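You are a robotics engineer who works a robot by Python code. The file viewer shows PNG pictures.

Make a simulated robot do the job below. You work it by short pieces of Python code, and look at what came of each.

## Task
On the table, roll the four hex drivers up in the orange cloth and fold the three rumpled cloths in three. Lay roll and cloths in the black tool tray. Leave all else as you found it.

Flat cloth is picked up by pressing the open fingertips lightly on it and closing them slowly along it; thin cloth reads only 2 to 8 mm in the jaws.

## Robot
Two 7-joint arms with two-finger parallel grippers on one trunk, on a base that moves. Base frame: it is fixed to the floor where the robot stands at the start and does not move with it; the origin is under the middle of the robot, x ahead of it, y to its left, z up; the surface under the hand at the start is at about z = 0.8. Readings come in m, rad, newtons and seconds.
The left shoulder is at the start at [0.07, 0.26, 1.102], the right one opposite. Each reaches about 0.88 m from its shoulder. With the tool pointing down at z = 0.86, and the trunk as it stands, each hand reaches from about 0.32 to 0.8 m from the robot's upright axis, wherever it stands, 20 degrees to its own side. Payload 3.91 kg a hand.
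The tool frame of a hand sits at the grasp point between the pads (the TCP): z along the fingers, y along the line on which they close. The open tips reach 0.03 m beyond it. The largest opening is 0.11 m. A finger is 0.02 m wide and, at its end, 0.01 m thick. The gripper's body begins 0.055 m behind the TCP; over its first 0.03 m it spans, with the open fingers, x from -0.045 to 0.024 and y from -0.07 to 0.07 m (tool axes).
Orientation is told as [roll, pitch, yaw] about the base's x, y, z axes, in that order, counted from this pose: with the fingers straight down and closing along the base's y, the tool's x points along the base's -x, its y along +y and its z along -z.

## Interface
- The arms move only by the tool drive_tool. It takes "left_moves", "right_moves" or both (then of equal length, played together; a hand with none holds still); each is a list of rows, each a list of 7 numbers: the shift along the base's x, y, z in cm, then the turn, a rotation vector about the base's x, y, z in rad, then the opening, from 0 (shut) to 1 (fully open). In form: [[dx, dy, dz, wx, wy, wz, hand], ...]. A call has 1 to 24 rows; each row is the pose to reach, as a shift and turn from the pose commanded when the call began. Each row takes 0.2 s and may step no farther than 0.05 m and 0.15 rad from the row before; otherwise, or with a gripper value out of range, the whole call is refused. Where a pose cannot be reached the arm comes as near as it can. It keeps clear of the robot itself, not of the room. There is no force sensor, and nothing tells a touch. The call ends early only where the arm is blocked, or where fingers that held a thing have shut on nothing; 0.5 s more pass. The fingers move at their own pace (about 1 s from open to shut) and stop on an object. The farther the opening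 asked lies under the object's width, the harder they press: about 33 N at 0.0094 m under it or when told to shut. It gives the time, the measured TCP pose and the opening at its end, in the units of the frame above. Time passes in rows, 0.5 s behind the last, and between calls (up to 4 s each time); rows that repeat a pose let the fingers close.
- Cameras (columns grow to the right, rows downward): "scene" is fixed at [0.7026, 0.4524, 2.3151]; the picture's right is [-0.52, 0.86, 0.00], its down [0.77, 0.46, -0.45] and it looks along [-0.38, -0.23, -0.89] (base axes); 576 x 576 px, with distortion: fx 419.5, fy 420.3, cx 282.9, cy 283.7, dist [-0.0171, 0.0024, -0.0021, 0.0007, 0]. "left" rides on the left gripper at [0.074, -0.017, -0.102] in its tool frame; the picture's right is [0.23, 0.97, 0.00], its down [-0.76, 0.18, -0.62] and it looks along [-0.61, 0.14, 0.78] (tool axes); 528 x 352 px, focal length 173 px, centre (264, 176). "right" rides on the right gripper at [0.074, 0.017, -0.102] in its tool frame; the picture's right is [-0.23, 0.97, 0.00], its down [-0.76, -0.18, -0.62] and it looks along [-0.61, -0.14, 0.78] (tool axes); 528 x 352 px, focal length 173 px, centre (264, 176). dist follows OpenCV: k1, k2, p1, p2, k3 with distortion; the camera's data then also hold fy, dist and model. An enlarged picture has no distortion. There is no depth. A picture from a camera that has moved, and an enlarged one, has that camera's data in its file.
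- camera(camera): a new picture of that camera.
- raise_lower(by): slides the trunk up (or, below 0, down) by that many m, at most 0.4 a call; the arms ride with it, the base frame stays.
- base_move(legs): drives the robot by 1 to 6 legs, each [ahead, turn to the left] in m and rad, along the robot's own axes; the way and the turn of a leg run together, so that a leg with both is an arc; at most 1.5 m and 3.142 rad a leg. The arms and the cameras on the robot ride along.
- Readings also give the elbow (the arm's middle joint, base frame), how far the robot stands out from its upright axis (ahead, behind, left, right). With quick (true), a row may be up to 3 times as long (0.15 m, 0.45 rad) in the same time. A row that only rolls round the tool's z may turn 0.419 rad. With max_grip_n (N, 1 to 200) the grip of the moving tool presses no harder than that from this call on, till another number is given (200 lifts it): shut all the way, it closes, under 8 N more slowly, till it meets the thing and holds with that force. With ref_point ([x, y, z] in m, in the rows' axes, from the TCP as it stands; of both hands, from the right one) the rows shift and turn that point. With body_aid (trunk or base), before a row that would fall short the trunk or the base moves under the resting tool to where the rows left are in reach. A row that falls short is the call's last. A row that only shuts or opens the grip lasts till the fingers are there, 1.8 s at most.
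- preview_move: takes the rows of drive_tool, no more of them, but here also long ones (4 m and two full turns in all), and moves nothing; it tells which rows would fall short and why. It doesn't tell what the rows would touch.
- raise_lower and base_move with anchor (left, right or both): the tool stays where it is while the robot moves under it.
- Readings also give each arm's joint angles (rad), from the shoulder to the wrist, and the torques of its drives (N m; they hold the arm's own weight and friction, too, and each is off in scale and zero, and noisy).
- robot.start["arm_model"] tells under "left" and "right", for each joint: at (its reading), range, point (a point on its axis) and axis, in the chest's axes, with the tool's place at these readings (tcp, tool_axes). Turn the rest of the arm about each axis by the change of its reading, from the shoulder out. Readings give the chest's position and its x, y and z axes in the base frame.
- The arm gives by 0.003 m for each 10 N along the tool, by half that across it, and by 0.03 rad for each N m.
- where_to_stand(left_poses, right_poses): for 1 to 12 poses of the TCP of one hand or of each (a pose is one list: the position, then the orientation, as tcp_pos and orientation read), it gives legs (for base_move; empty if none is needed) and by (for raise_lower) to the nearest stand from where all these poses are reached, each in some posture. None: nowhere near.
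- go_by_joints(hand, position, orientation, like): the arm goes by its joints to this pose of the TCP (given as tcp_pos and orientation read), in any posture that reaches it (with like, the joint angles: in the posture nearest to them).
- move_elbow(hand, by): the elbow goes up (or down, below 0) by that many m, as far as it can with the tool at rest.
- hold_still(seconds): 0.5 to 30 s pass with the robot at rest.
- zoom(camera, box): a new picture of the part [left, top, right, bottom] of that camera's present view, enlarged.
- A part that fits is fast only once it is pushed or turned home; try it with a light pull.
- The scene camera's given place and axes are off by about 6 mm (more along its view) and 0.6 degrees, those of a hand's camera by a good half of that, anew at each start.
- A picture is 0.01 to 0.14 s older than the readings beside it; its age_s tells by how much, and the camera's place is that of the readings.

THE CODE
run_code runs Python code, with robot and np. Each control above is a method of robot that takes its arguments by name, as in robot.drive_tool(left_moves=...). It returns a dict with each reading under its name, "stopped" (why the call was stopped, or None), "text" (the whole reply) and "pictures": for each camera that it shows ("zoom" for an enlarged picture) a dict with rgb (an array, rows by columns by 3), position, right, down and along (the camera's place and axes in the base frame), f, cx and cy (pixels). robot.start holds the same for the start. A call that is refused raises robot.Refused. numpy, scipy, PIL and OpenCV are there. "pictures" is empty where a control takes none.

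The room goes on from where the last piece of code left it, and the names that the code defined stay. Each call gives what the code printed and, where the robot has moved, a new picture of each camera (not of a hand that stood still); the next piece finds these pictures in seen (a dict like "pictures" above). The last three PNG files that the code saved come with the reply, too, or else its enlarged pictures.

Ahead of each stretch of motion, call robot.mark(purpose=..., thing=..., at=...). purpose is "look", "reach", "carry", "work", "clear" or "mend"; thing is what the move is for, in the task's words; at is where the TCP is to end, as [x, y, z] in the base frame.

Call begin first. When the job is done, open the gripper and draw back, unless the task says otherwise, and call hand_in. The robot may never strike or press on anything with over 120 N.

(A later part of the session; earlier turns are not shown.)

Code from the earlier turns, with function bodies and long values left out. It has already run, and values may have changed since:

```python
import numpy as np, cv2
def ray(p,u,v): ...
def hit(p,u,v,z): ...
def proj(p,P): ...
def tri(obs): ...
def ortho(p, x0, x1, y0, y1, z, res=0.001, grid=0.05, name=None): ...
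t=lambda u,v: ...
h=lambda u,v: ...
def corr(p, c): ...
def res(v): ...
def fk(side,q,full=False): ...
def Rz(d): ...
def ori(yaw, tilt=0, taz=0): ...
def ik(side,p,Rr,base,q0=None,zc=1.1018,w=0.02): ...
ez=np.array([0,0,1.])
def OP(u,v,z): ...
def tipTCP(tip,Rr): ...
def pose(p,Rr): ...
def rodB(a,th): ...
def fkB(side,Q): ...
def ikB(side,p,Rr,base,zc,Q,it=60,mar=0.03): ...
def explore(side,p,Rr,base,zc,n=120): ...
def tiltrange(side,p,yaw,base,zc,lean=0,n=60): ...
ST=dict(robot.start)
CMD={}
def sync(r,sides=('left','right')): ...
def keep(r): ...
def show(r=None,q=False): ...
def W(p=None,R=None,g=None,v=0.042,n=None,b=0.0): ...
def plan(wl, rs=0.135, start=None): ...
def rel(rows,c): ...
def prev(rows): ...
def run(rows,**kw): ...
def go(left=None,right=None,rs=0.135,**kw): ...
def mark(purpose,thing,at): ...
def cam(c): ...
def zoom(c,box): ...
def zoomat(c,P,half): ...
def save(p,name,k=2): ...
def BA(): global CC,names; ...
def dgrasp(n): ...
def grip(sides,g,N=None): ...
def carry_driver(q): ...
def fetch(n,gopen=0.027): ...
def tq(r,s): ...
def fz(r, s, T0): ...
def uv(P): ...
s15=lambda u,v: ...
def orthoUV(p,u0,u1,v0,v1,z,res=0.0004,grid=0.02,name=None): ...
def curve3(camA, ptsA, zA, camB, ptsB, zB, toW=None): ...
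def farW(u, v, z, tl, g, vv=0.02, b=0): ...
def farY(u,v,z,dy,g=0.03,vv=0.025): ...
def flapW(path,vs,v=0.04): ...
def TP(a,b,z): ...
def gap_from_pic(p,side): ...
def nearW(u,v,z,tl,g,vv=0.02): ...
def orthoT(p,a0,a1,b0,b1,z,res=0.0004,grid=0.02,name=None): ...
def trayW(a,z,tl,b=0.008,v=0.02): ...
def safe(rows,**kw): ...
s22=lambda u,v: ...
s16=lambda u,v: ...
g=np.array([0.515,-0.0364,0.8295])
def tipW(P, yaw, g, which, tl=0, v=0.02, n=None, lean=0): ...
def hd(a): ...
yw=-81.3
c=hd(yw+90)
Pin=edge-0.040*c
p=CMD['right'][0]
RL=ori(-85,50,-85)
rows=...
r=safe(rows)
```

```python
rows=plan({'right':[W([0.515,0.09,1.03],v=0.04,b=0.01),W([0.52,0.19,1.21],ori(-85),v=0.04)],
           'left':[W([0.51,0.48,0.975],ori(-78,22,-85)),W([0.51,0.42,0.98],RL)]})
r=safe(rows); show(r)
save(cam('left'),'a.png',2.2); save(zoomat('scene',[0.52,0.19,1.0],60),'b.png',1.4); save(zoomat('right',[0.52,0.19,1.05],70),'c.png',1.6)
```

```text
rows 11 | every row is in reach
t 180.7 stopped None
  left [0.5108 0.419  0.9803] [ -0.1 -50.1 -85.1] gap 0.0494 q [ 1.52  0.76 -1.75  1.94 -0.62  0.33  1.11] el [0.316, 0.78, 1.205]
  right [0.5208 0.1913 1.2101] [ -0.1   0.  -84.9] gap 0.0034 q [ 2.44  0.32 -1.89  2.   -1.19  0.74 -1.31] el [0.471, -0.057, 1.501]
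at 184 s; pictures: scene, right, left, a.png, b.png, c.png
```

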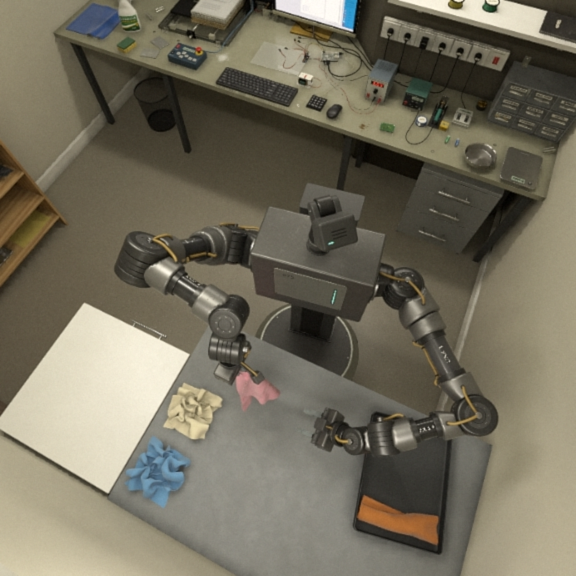

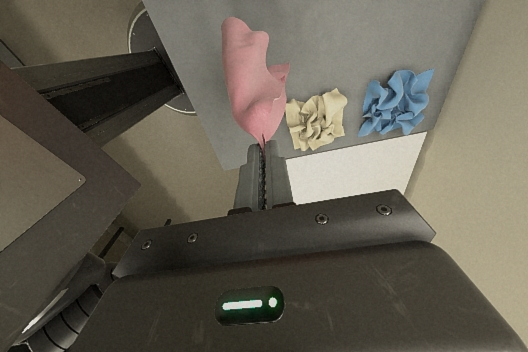

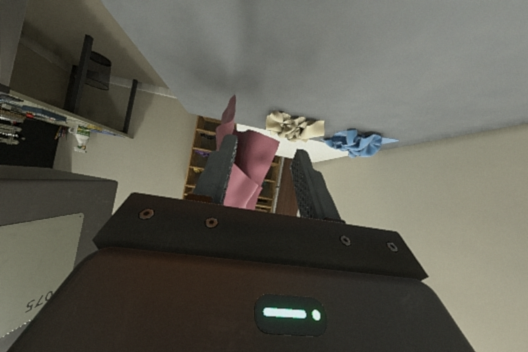

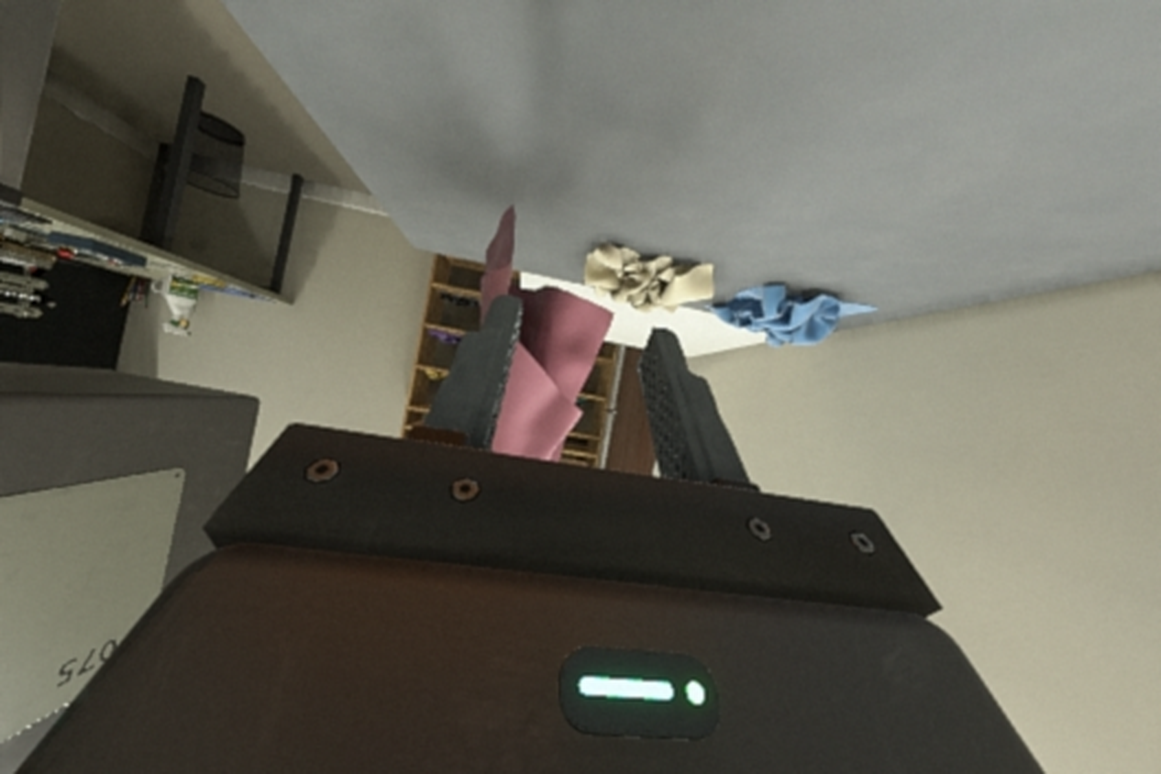

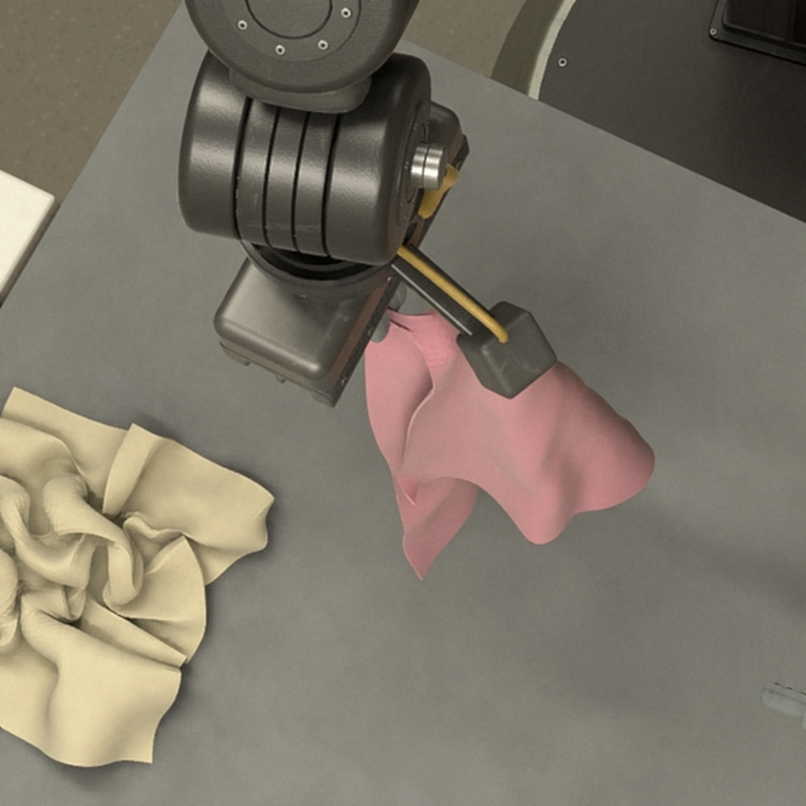

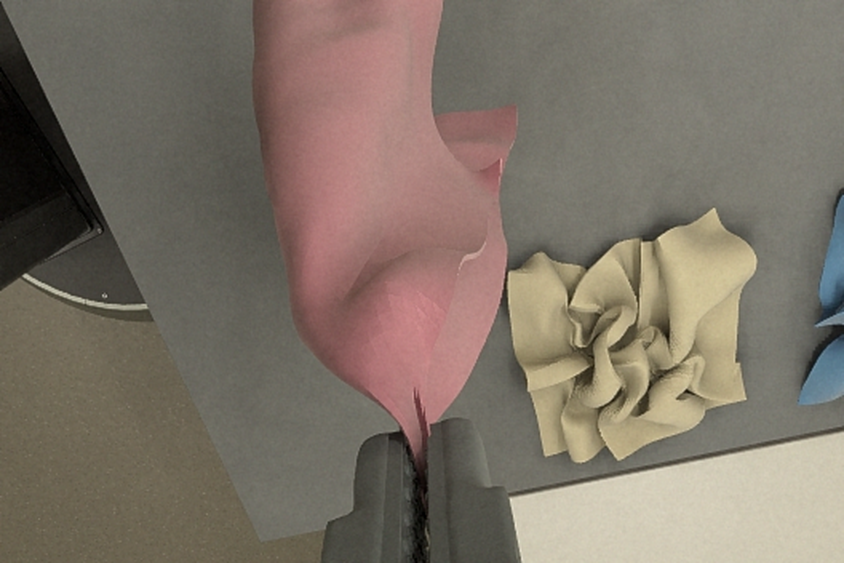

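```python
zA=zoom('left',[165,85,345,205]); zB=zoomat('scene',[0.53,0.22,0.98],48); zC=zoom('right',[190,10,340,110])
save(zA,'a.png',2); save(zB,'b.png',2); save(zC,'c.png',2)
```

```text
at 185 s; pictures: a.png, b.png, c.png
```

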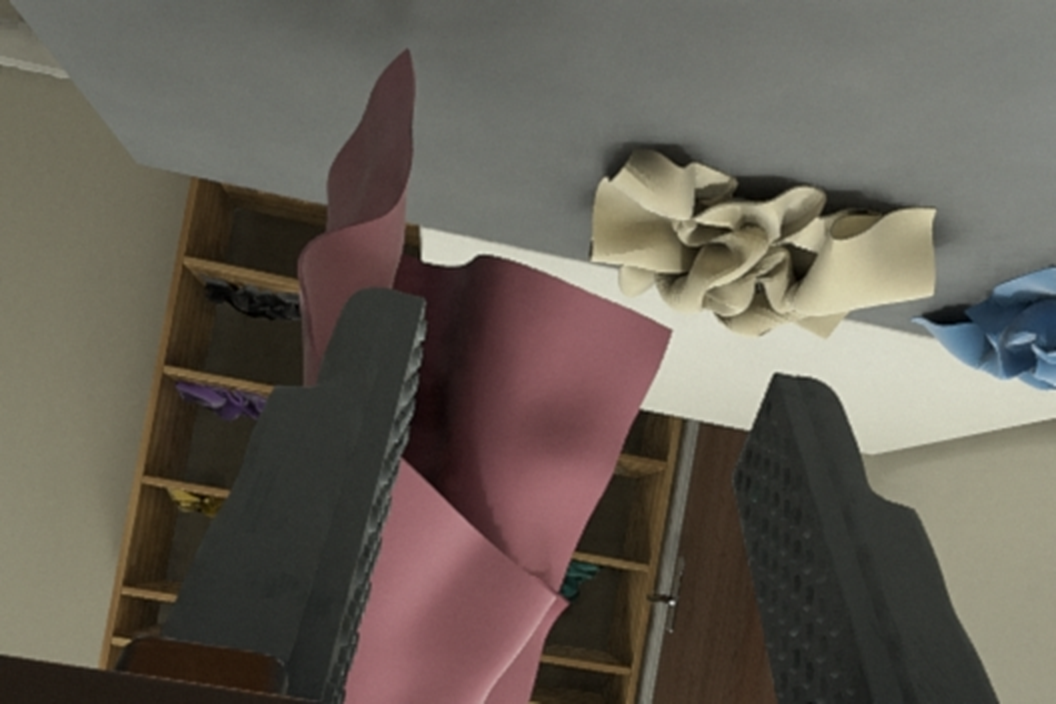

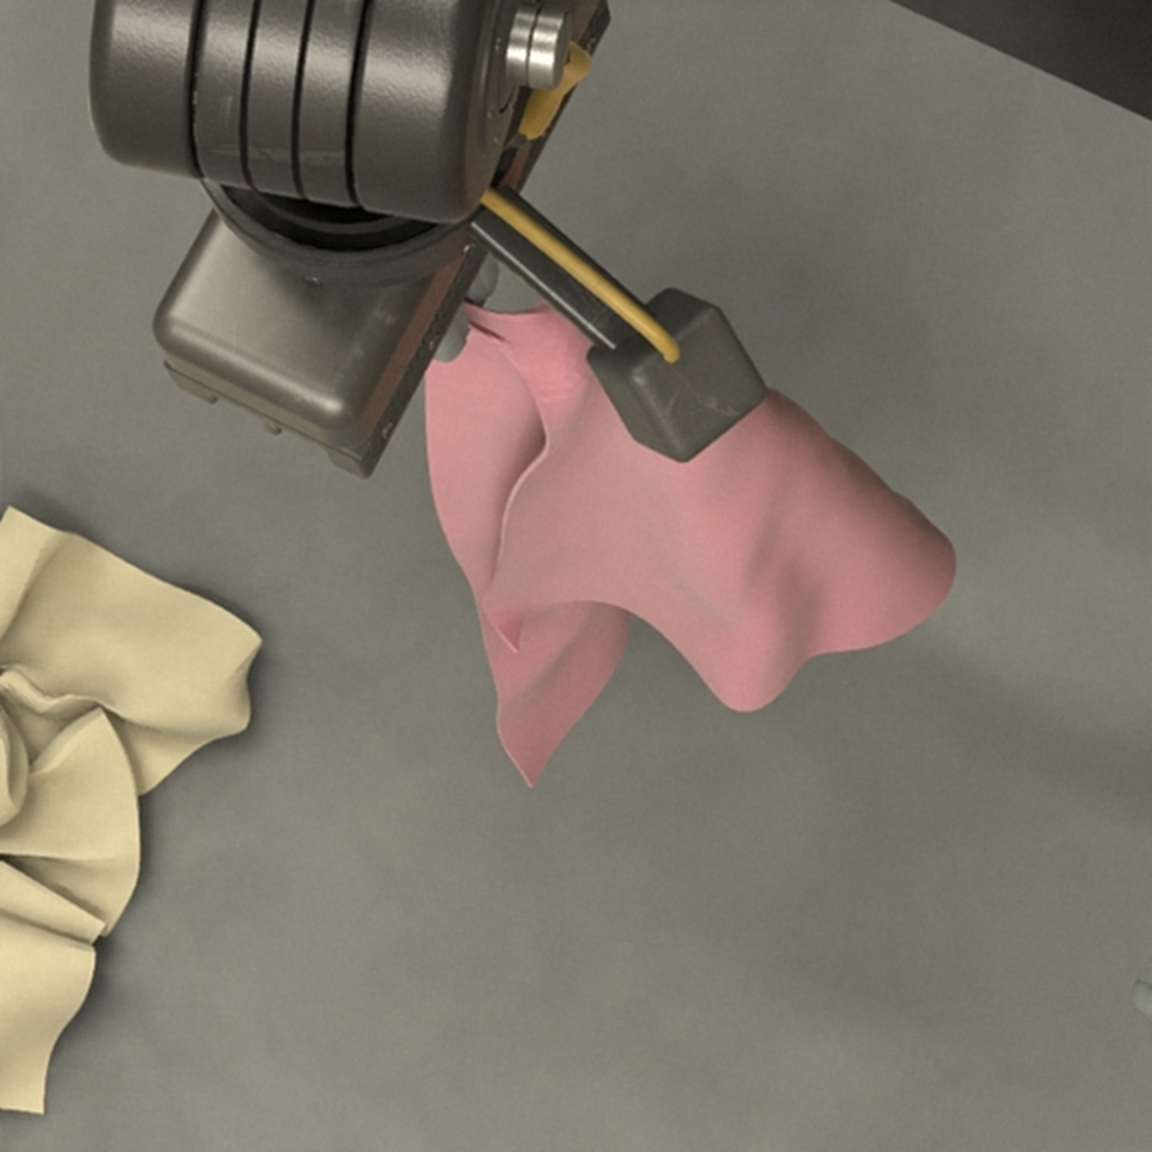

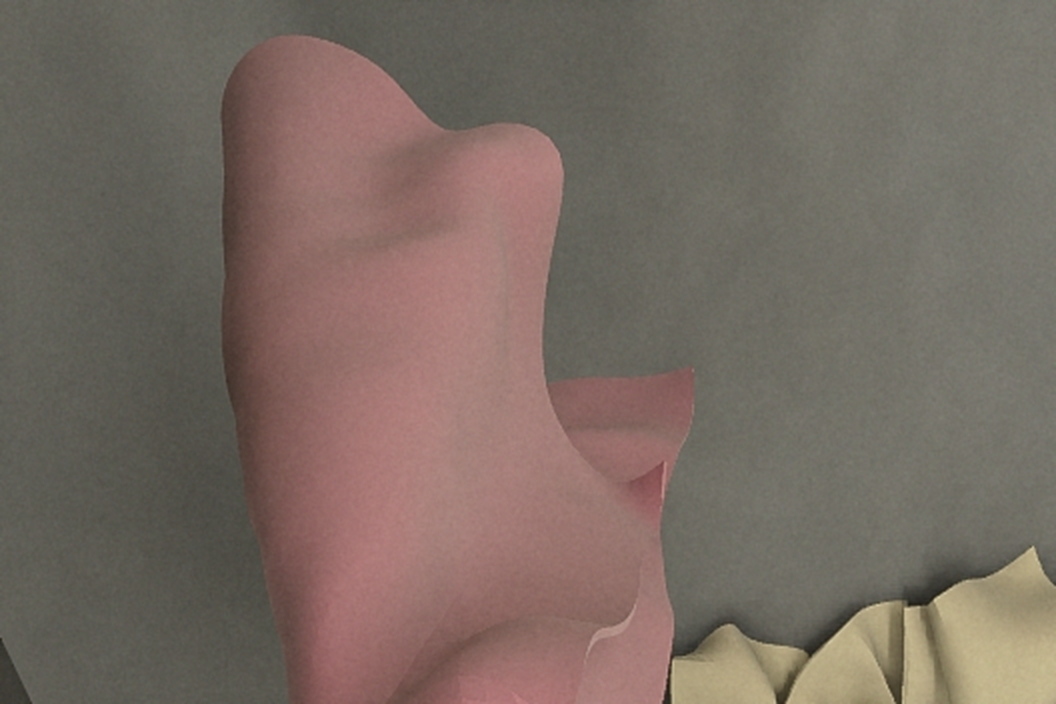

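```python
tipR=np.array(ST['right_tcp_pos'])-[0,0,0.03]
for n,a,b,c_ in (('low',(671,328),(531,787),(693,368)),('up',(568,601),(518,652),(664,462)),('up2',(556,594),(518,652),(664,462))):
    X,e=tri([(zA,*h(*a)),(zB,*h(*b)),(zC,*h(*c_))]); print(n,X,np.round(e,4),np.linalg.norm(X-tipR))
o,d=ray(zA,*h(408,49))
for y in (0.22,0.25,0.28): X=o+d*(y-o[1])/d[1]; print(X,np.linalg.norm(X-tipR))
print(tri([(zB,*h(744,712)),(zC,*h(550,135))]),tri([(zB,*h(955,570)),(zC,*h(280,36))]))
```

```text
low [0.5734 0.2239 0.9037] [0.0003 0.0003 0.0002] 0.28320887073621326
up [0.5561 0.2175 0.9977] [0.0009 0.0009 0.0004] 0.18760318424365027
up2 [0.5547 0.2169 0.996 ] [0.0019 0.0006 0.0015] 0.18889553120616925
[0.4752 0.22   0.8362] 0.3480709582493204
[0.4759 0.25   0.8504] 0.3379260635539179
[0.4766 0.28   0.8645] 0.33080969441275665
(array([0.5381, 0.2763, 0.9978]), [0.0006486451212372936, 0.0006486451212371567]) (array([0.4812, 0.3011, 0.9763]), [0.004524294222490279, 0.004524294222490137])
at 185 s; pictures: none, as the robot has not moved
```

```python
RL=ori(-90,75,-90)
pl=tipTCP([0.50,0.30,1.012],RL)
rows=plan({'right':[W(R=ori(-15))],'left':[W(pl,RL,0.035)]})
mark('reach','pink cloth',pl)
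r=safe(rows); show(r)
zA=zoom('left',[150,60,390,220]); zB=zoomat('scene',[0.51,0.22,0.98],48); zC=zoom('right',[170,0,380,140])
save(zA,'a.png',2); save(zB,'b.png',2); save(zC,'c.png',2)
```

```text
rows 10 | every row is in reach
t 187.2 stopped None
  left [0.5004 0.3281 1.0205] [ -0.8 -75.1 -89.3] gap 0.0364 q [ 1.3   0.68 -1.63  1.93 -0.3   0.45  1.12] el [0.329, 0.758, 1.141]
  right [0.5213 0.1916 1.2097] [ -0.4   0.2 -15. ] gap 0.0034 q [ 2.49  0.3  -1.98  2.   -1.1   0.76 -2.51] el [0.458, -0.053, 1.513]
at 189 s; pictures: scene, right, left, a.png, b.png, c.png
```

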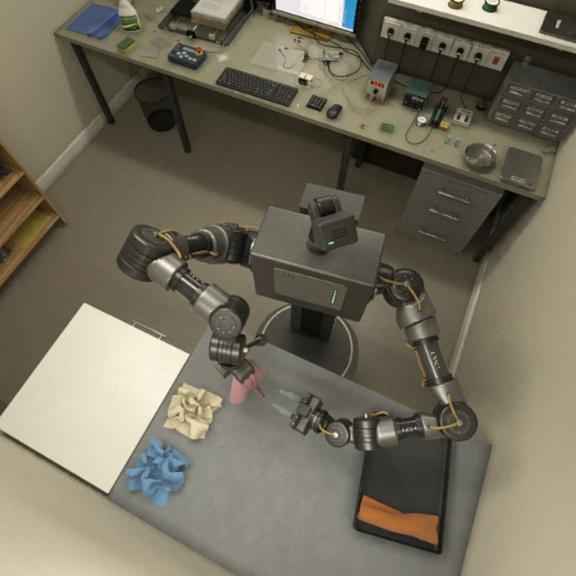

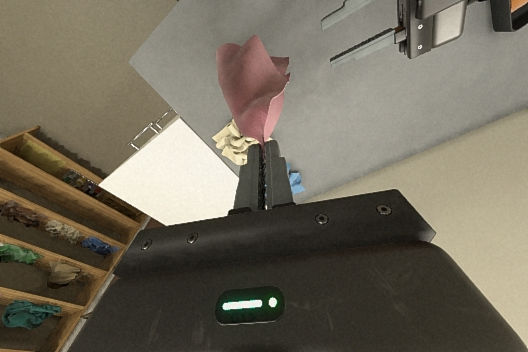

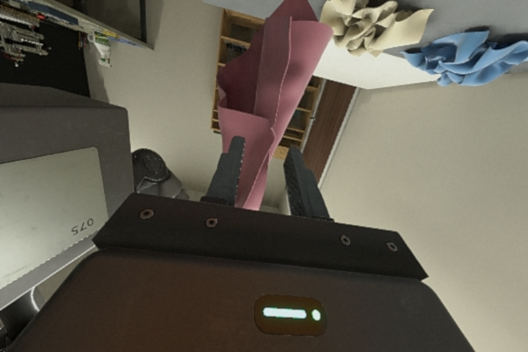

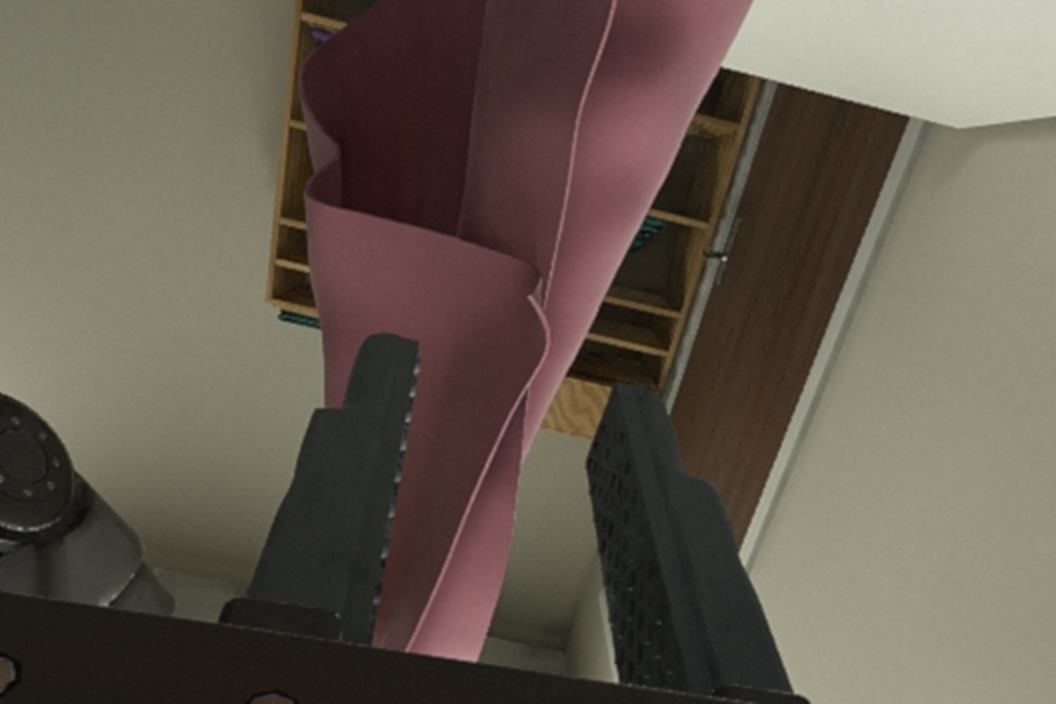

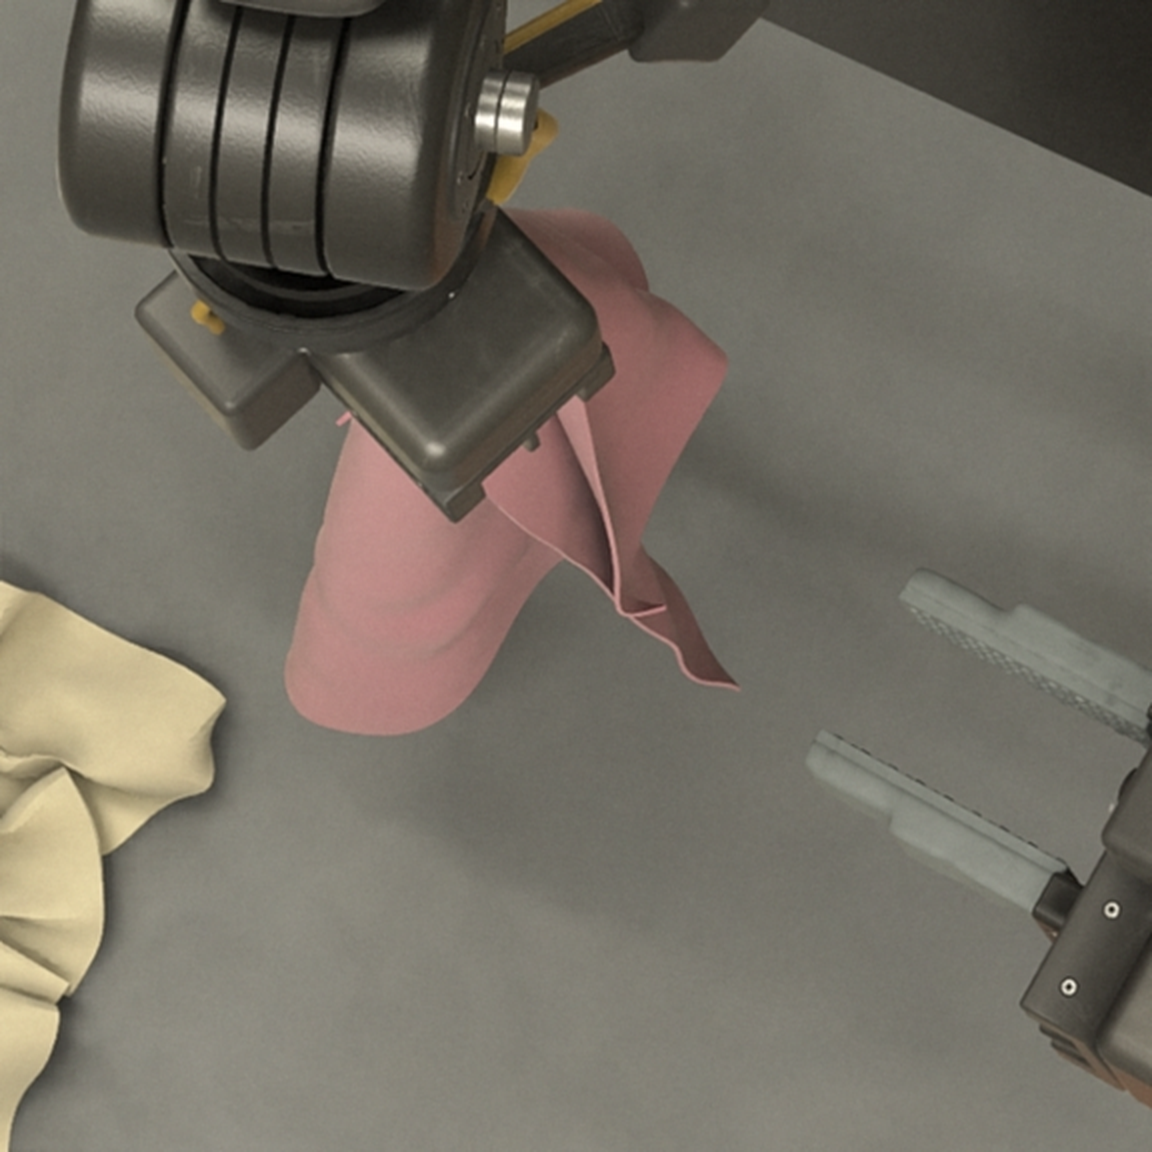

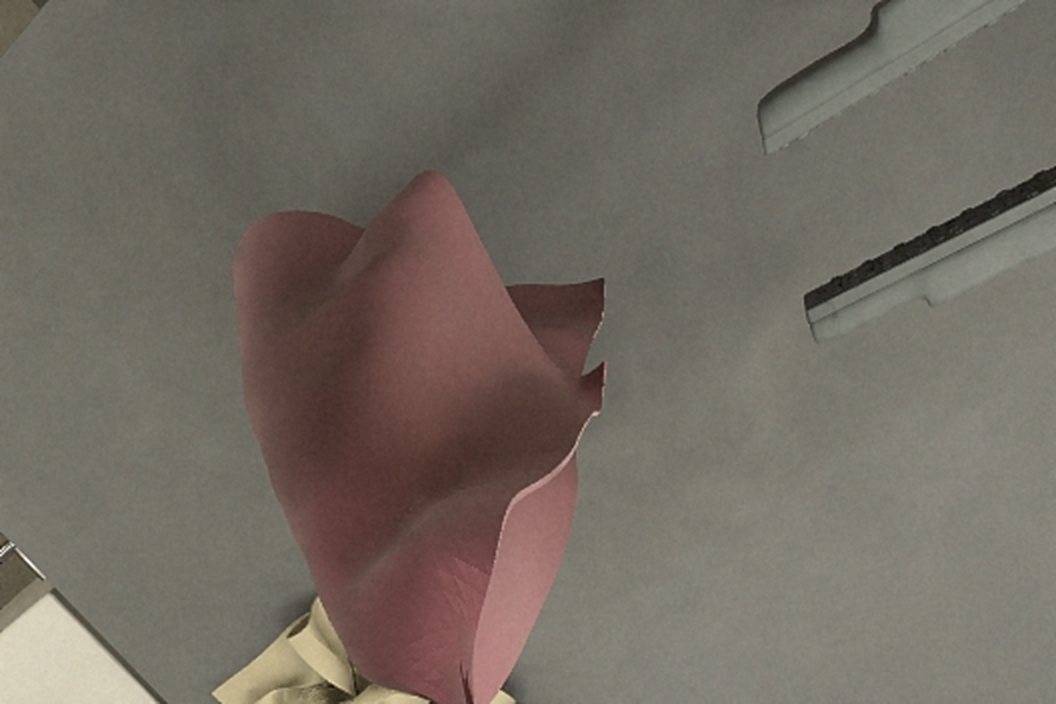

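```python
print(tri([(zA,*h(529,297)),(zB,*h(666,608)),(zC,*h(604,363))]))
def cur(pa,A,pb,B,zr=(0.85,1.2)):
    B=np.array([h(*b) for b in B]); B=np.concatenate([np.linspace(B[i],B[i+1],40) for i in range(len(B)-1)]); out=[]
    for a in A:
        o,d=ray(pa,*h(*a)); ts=np.arange(0.05,0.45,0.0004); X=o+ts[:,None]*d; u_,_=proj(pb,X)
        D=np.linalg.norm(u_[:,None]-B[None],axis=2).min(1); i=D.argmin(); out.append((X[i],round(D[i],1)))
    return out
for x in cur(zA,[(540,310),(548,335),(543,362),(527,392),(500,440),(470,515)],zB,[(666,608),(640,613),(622,612),(617,595),(614,555),(597,500),(577,455),(556,405)]): print('held edge',x)
for x in cur(zA,[(612,10),(590,90),(570,170),(553,260),(546,305),(527,420),(515,520)],zB,[(740,690),(715,684),(690,678),(678,652),(650,632),(620,606),(600,583),(560,556),(520,525),(484,487)]): print('low edge',x)
for x in cur(zA,[(537,270),(500,250),(460,237),(400,220),(330,205)],zB,[(666,608),(650,580),(640,545),(660,490),(690,430),(726,375)]): print('other edge',x)
```

```text
(array([0.5084, 0.2441, 0.9988]), [0.0012023369840538818, 0.0009005827595524395, 0.0008738405359119286])
held edge (array([0.5108, 0.2438, 1.0015]), np.float64(0.2))
held edge (array([0.5148, 0.2408, 1.0078]), np.float64(0.1))
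held edge (array([0.5149, 0.2433, 1.0146]), np.float64(0.2))
held edge (array([0.5139, 0.2348, 1.0255]), np.float64(0.2))
held edge (array([0.5099, 0.2325, 1.0416]), np.float64(0.2))
held edge (array([0.5067, 0.2285, 1.0686]), np.float64(0.1))
low edge (array([0.5101, 0.2474, 0.9347]), np.float64(0.2))
low edge (array([0.5099, 0.2445, 0.9504]), np.float64(0.0))
low edge (array([0.511 , 0.2352, 0.9675]), np.float64(0.2))
low edge (array([0.5128, 0.2311, 0.9897]), np.float64(0.2))
low edge (array([0.5138, 0.2312, 1.0015]), np.float64(0.1))
low edge (array([0.5172, 0.2263, 1.0358]), np.float64(0.1))
low edge (array([0.5216, 0.2243, 1.0693]), np.float64(0.2))
other edge (array([0.5077, 0.2431, 0.9921]), np.float64(0.2))
other edge (array([0.4984, 0.2304, 0.9904]), np.float64(0.3))
other edge (array([0.4874, 0.227 , 0.9897]), np.float64(0.5))
other edge (array([0.4709, 0.2248, 0.9892]), np.float64(0.3))
other edge (array([0.4523, 0.2246, 0.9896]), np.float64(0.3))
at 189 s; pictures: none, as the robot has not moved
```

```python
RL=ori(-105,75,-105); dz_=RL.apply([0,0,-1]); tip=np.array([0.5085,0.2325,1.005])
rows=plan({'left':[W(tipTCP(tip-0.03*dz_,RL),RL,0.019,v=0.025),W(tipTCP(tip-0.008*dz_,RL),v=0.012),W(tipTCP(tip,RL))]})
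mark('reach','pink cloth',tipTCP(tip,RL))
r=safe(rows); show(r)
zA=zoom('left',[204,100,324,180]); zB=zoomat('scene',[0.51,0.24,1.0],48); zC=zoom('right',[240,30,360,110])
save(zA,'a.png',1.8); save(zB,'b.png',1.6); save(zC,'c.png',1.8)
```

```text
rows 5 | every row is in reach
t 190.8 stopped None
  left [0.5166 0.2601 1.0134] [  -0.9  -75.3 -104.3] gap 0.0194 q [ 1.36  0.41 -1.69  1.67 -0.36  0.7   1.05] el [0.398, 0.681, 1.148]
  right [0.5212 0.1914 1.2101] [ -0.4   0.2 -15.2] gap 0.0034 q [ 2.49  0.3  -1.98  2.   -1.1   0.76 -2.51] el [0.458, -0.053, 1.513]
at 192 s; pictures: scene, left, a.png, b.png, c.png
```

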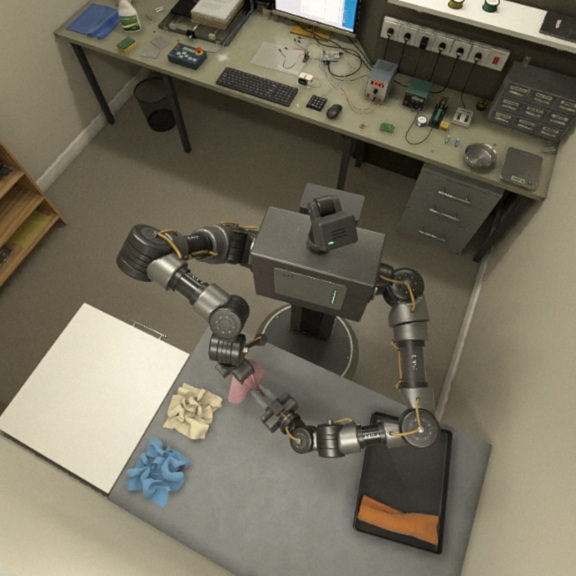

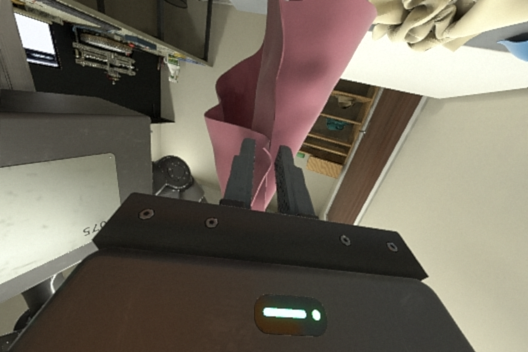

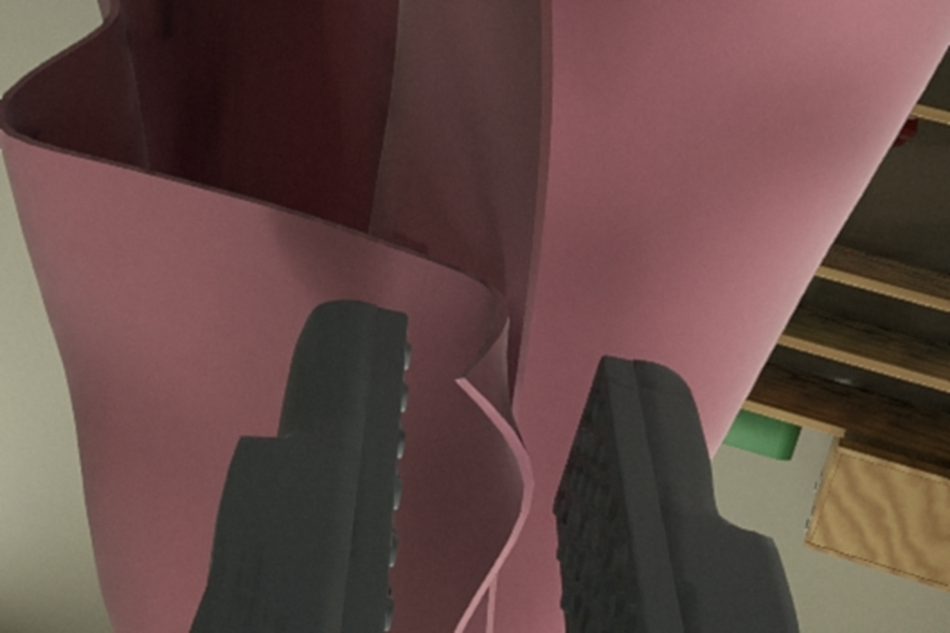

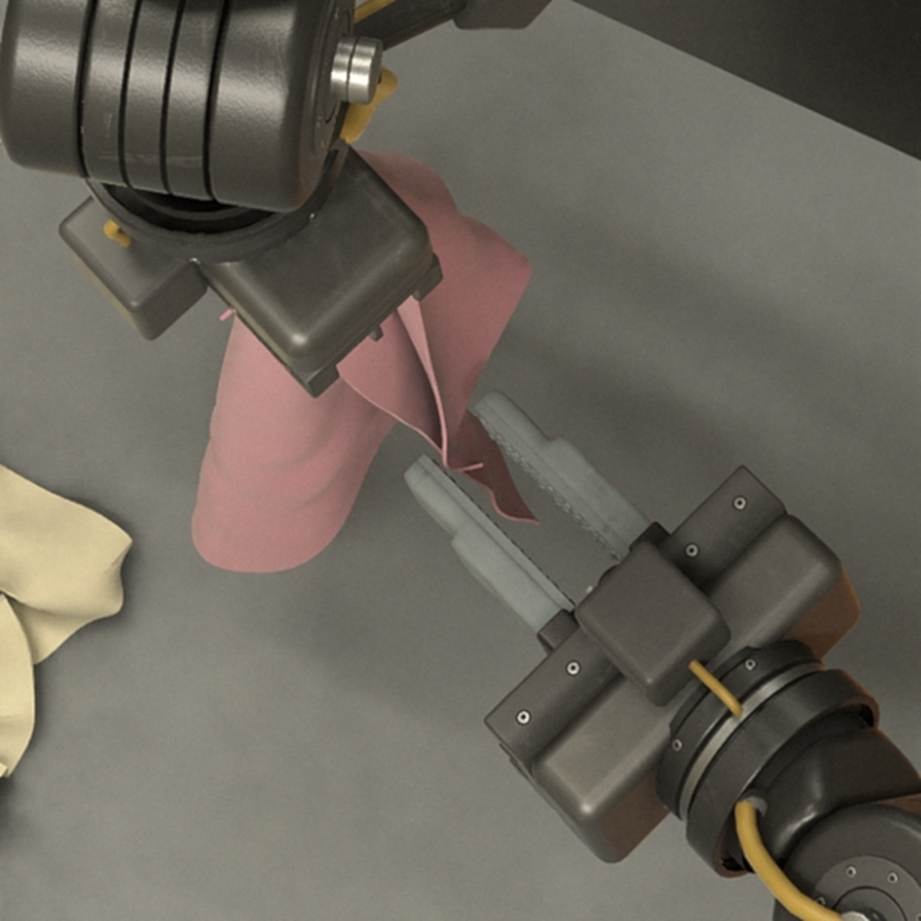

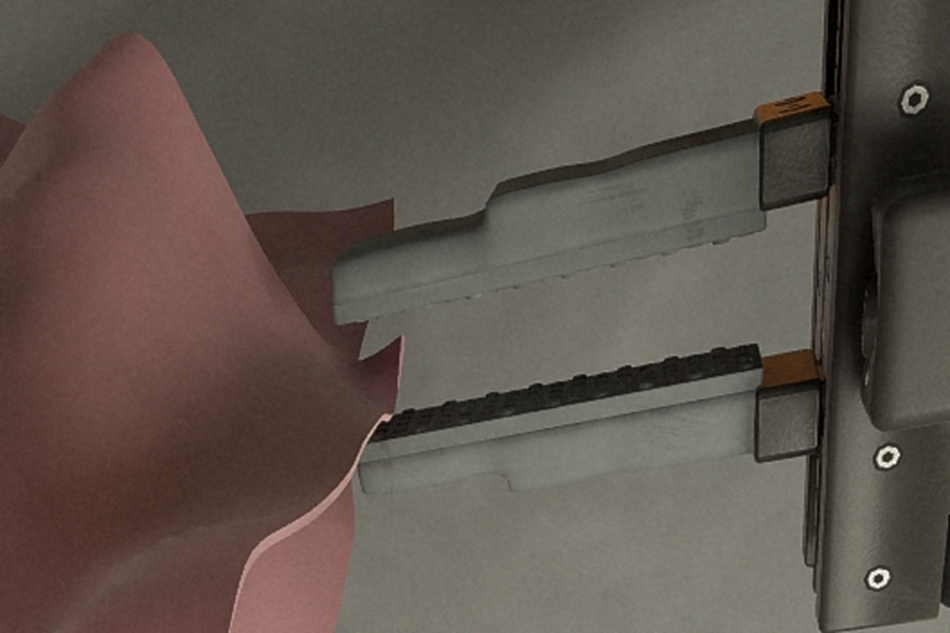

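```python
r=grip(['left'],0.0,200)
p=CMD['left'][0]
mark('work','pink cloth',p+[0,0.05,0.02])
r=safe(plan({'left':[W(p+[0.0,0.012,0.003]),W(p+[0.0,0.05,0.02],v=0.02)]})); show(r)
zA=zoom('left',[174,70,354,190]); zB=zoomat('scene',[0.51,0.25,1.0],48); zC=zoom('right',[200,10,380,130])
save(zA,'a.png',1.8); save(zB,'b.png',1.6); save(zC,'c.png',1.8)
```

```text
gap [0.0019]
rows 4 | every row is in reach
t 194.9 stopped None
  left [0.5167 0.3105 1.0333] [  -0.8  -75.4 -104.3] gap 0.0019 q [ 1.4   0.52 -1.67  1.7  -0.4   0.78  1.04] el [0.377, 0.7151, 1.165]
  right [0.521  0.1921 1.21  ] [ -0.4   0.2 -15.2] gap 0.0034 q [ 2.49  0.3  -1.98  2.   -1.1   0.76 -2.51] el [0.458, -0.053, 1.513]
at 197 s; pictures: scene, left, a.png, b.png, c.png
```

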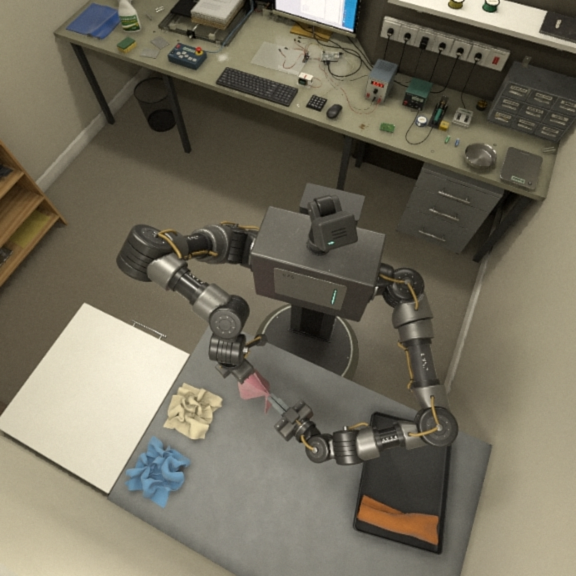

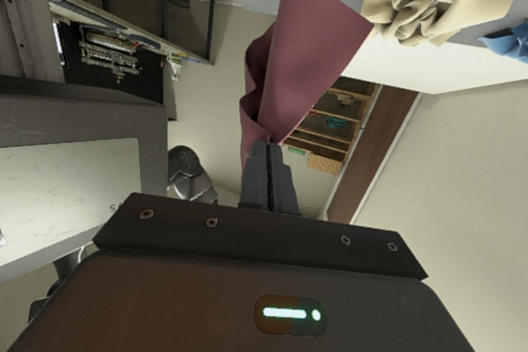

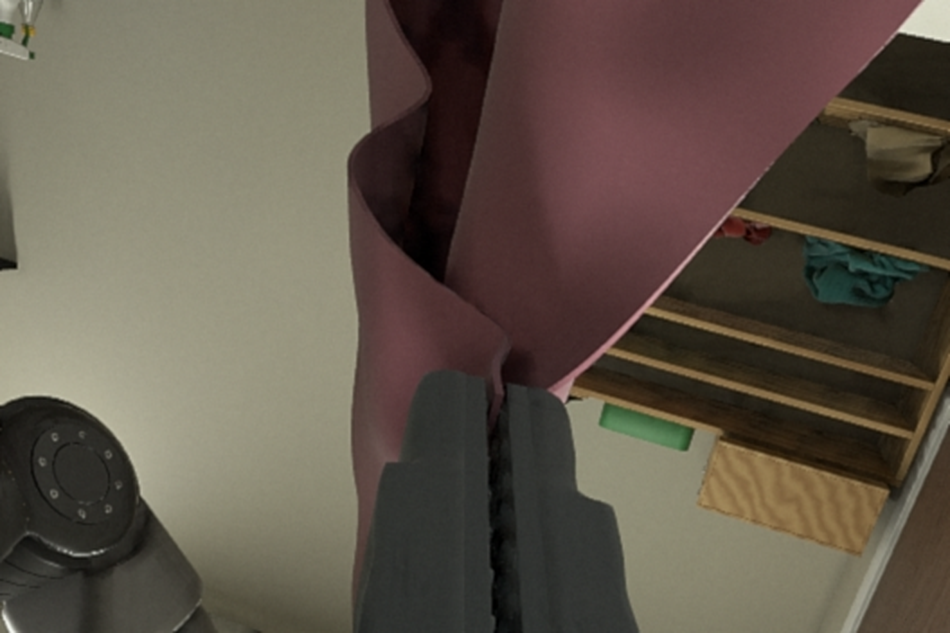

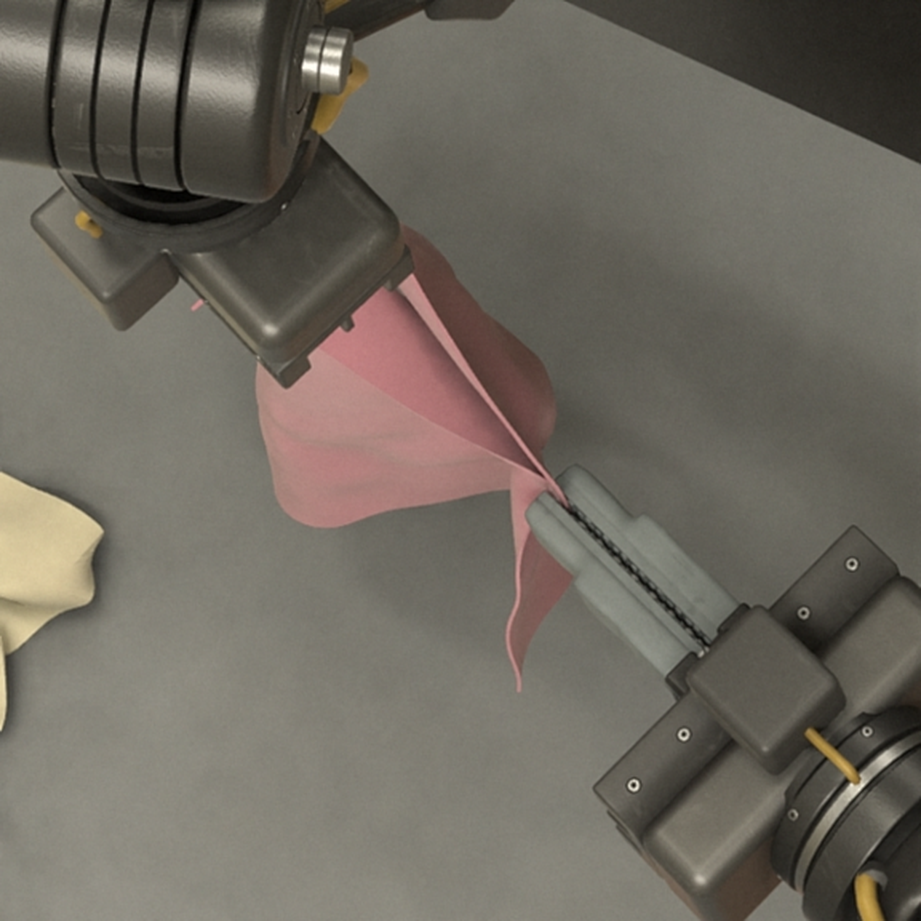

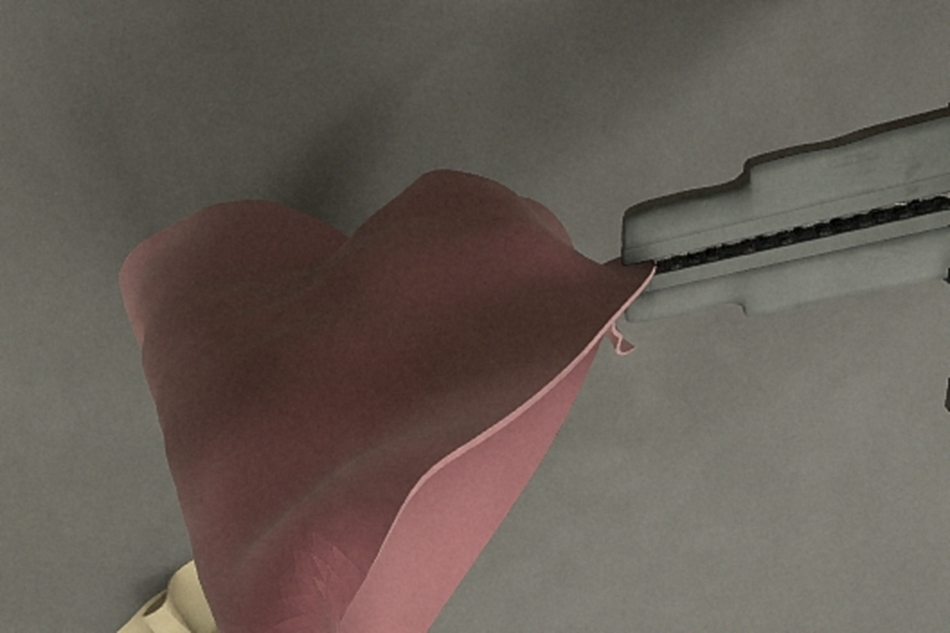

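```python
tipL=np.array(ST['left_tcp_pos'])+0.03*dz_
zA=zoomat('left',tipL,30); zC=zoomat('right',tipL,30); zB=zoomat('scene',tipL,48)
save(zA,'a.png',1.8); save(zB['rgb'][188:388,188:388],'b.png',4); save(zC,'c.png',1.8)
```

```text
at 198 s; pictures: a.png, b.png, c.png
```

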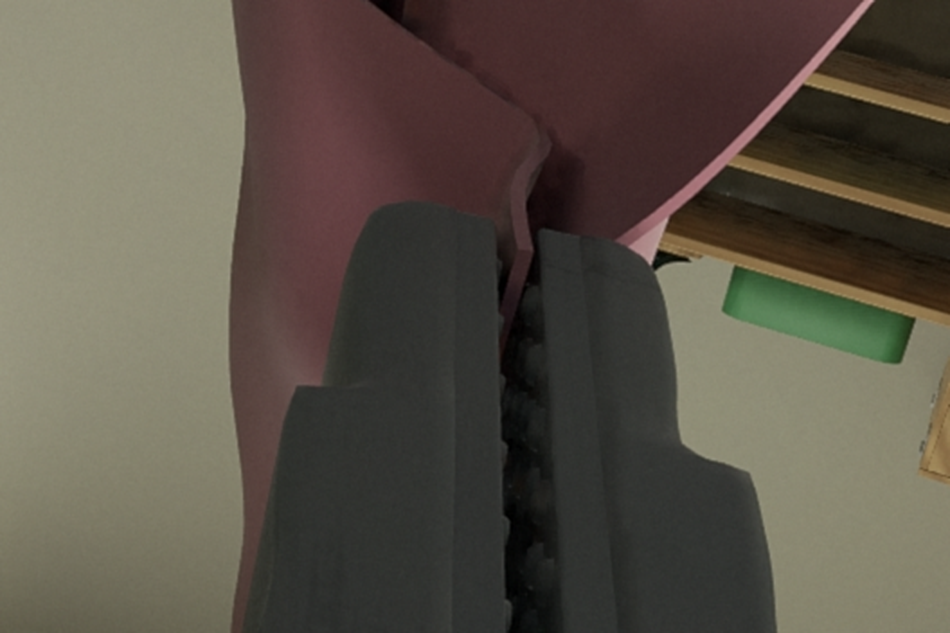

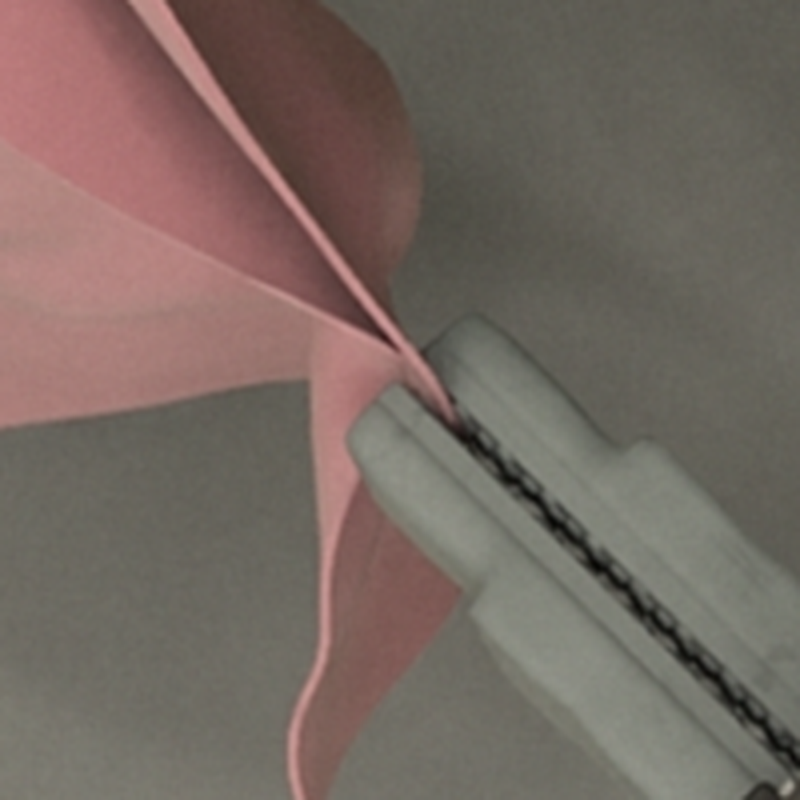

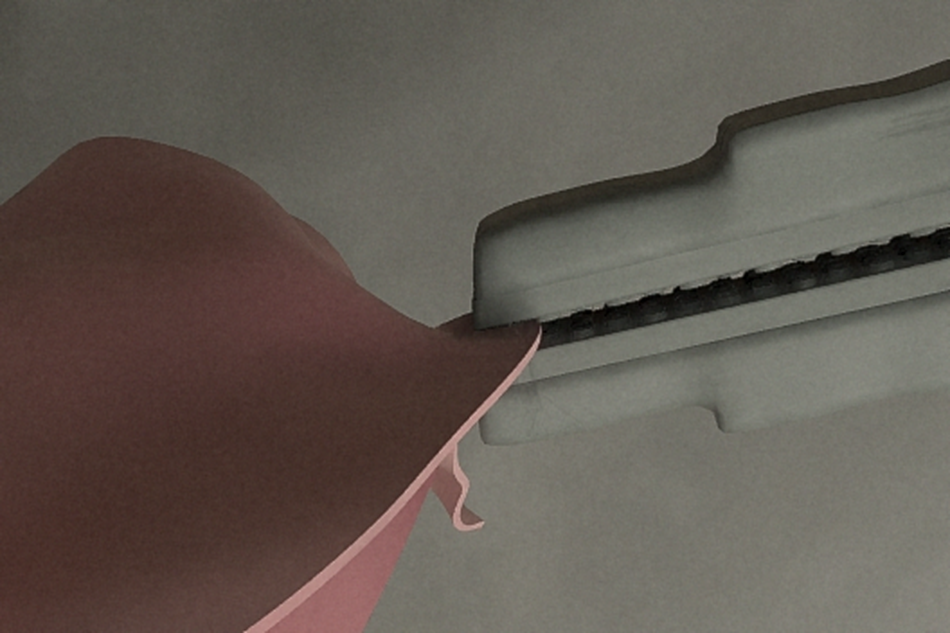

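```python
FA=14.0; fa=hd(FA); fb=hd(FA+90); F0=np.array([0.082,0.209,0])
def FP(d,s,z): return F0+d*fa+s*fb+z*ez
def Fuv(P): q=np.array(P)-F0; return np.round([q@fa,q@fb,q[2]],4)
def tipOf(s): return CMD[s][0]+0.03*CMD[s][1].apply([0,0,-1])
def TW(tip,Rr,g=None,v=0.04,n=None,b=0): return W(tipTCP(tip,Rr),Rr,g,v,n,b)
print(Fuv(tipOf('left')),Fuv(tipOf('right')),np.linalg.norm(tipOf('left')-tipOf('right')))
yF=FA-90
rows=plan({'left':[TW(FP(0.45,0.02,1.045),ori(-97,58,-97)),TW(FP(0.46,0.055,1.09),ori(-86,38,-86)),TW(FP(0.47,0.075,1.14),ori(yF,18,yF))],
           'right':[TW(FP(0.435,-0.115,1.165),ori(-35)),TW(FP(0.455,-0.11,1.15),ori(-55)),TW(FP(0.47,-0.105,1.135),ori(yF))]})
print([round(np.linalg.norm((a[0]+0.03*a[1].apply([0,0,-1]))-(b[0]+0.03*b[1].apply([0,0,-1]))),3) for a,b in zip(rows['left'],rows['right'])])
mark('work','pink cloth',rows['left'][-1][0])
r=safe(rows); show(r)
save(zoomat('scene',FP(0.47,0,1.0),55),'b.png',1.6); save(zoom('left',[144,20,384,180]),'a.png',1.6); save(zoom('right',[144,0,384,160]),'c.png',1.6)
```

```text
[ 0.4316 -0.0319  1.025 ] [ 0.4204 -0.1244  1.18  ] 0.1808687369337222
[np.float64(0.179), np.float64(0.179), np.float64(0.181), np.float64(0.176), np.float64(0.174), np.float64(0.176), np.float64(0.174), np.float64(0.176), np.float64(0.18)]
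rows 9 | every row is in reach
t 199.8 stopped None
  left [0.518  0.4022 1.1698] [  0.  -17.8 -75.6] gap 0.0019 q [ 2.16  0.43 -1.75  1.92 -1.1   0.53  1.66] el [0.345, 0.677, 1.42]
  right [0.564  0.2219 1.1658] [  0.    0.6 -76. ] gap 0.0034 q [ 2.31  0.24 -1.96  1.85 -1.17  0.64 -1.54] el [0.502, -0.019, 1.47]
at 201 s; pictures: scene, right, left, b.png, a.png, c.png
```

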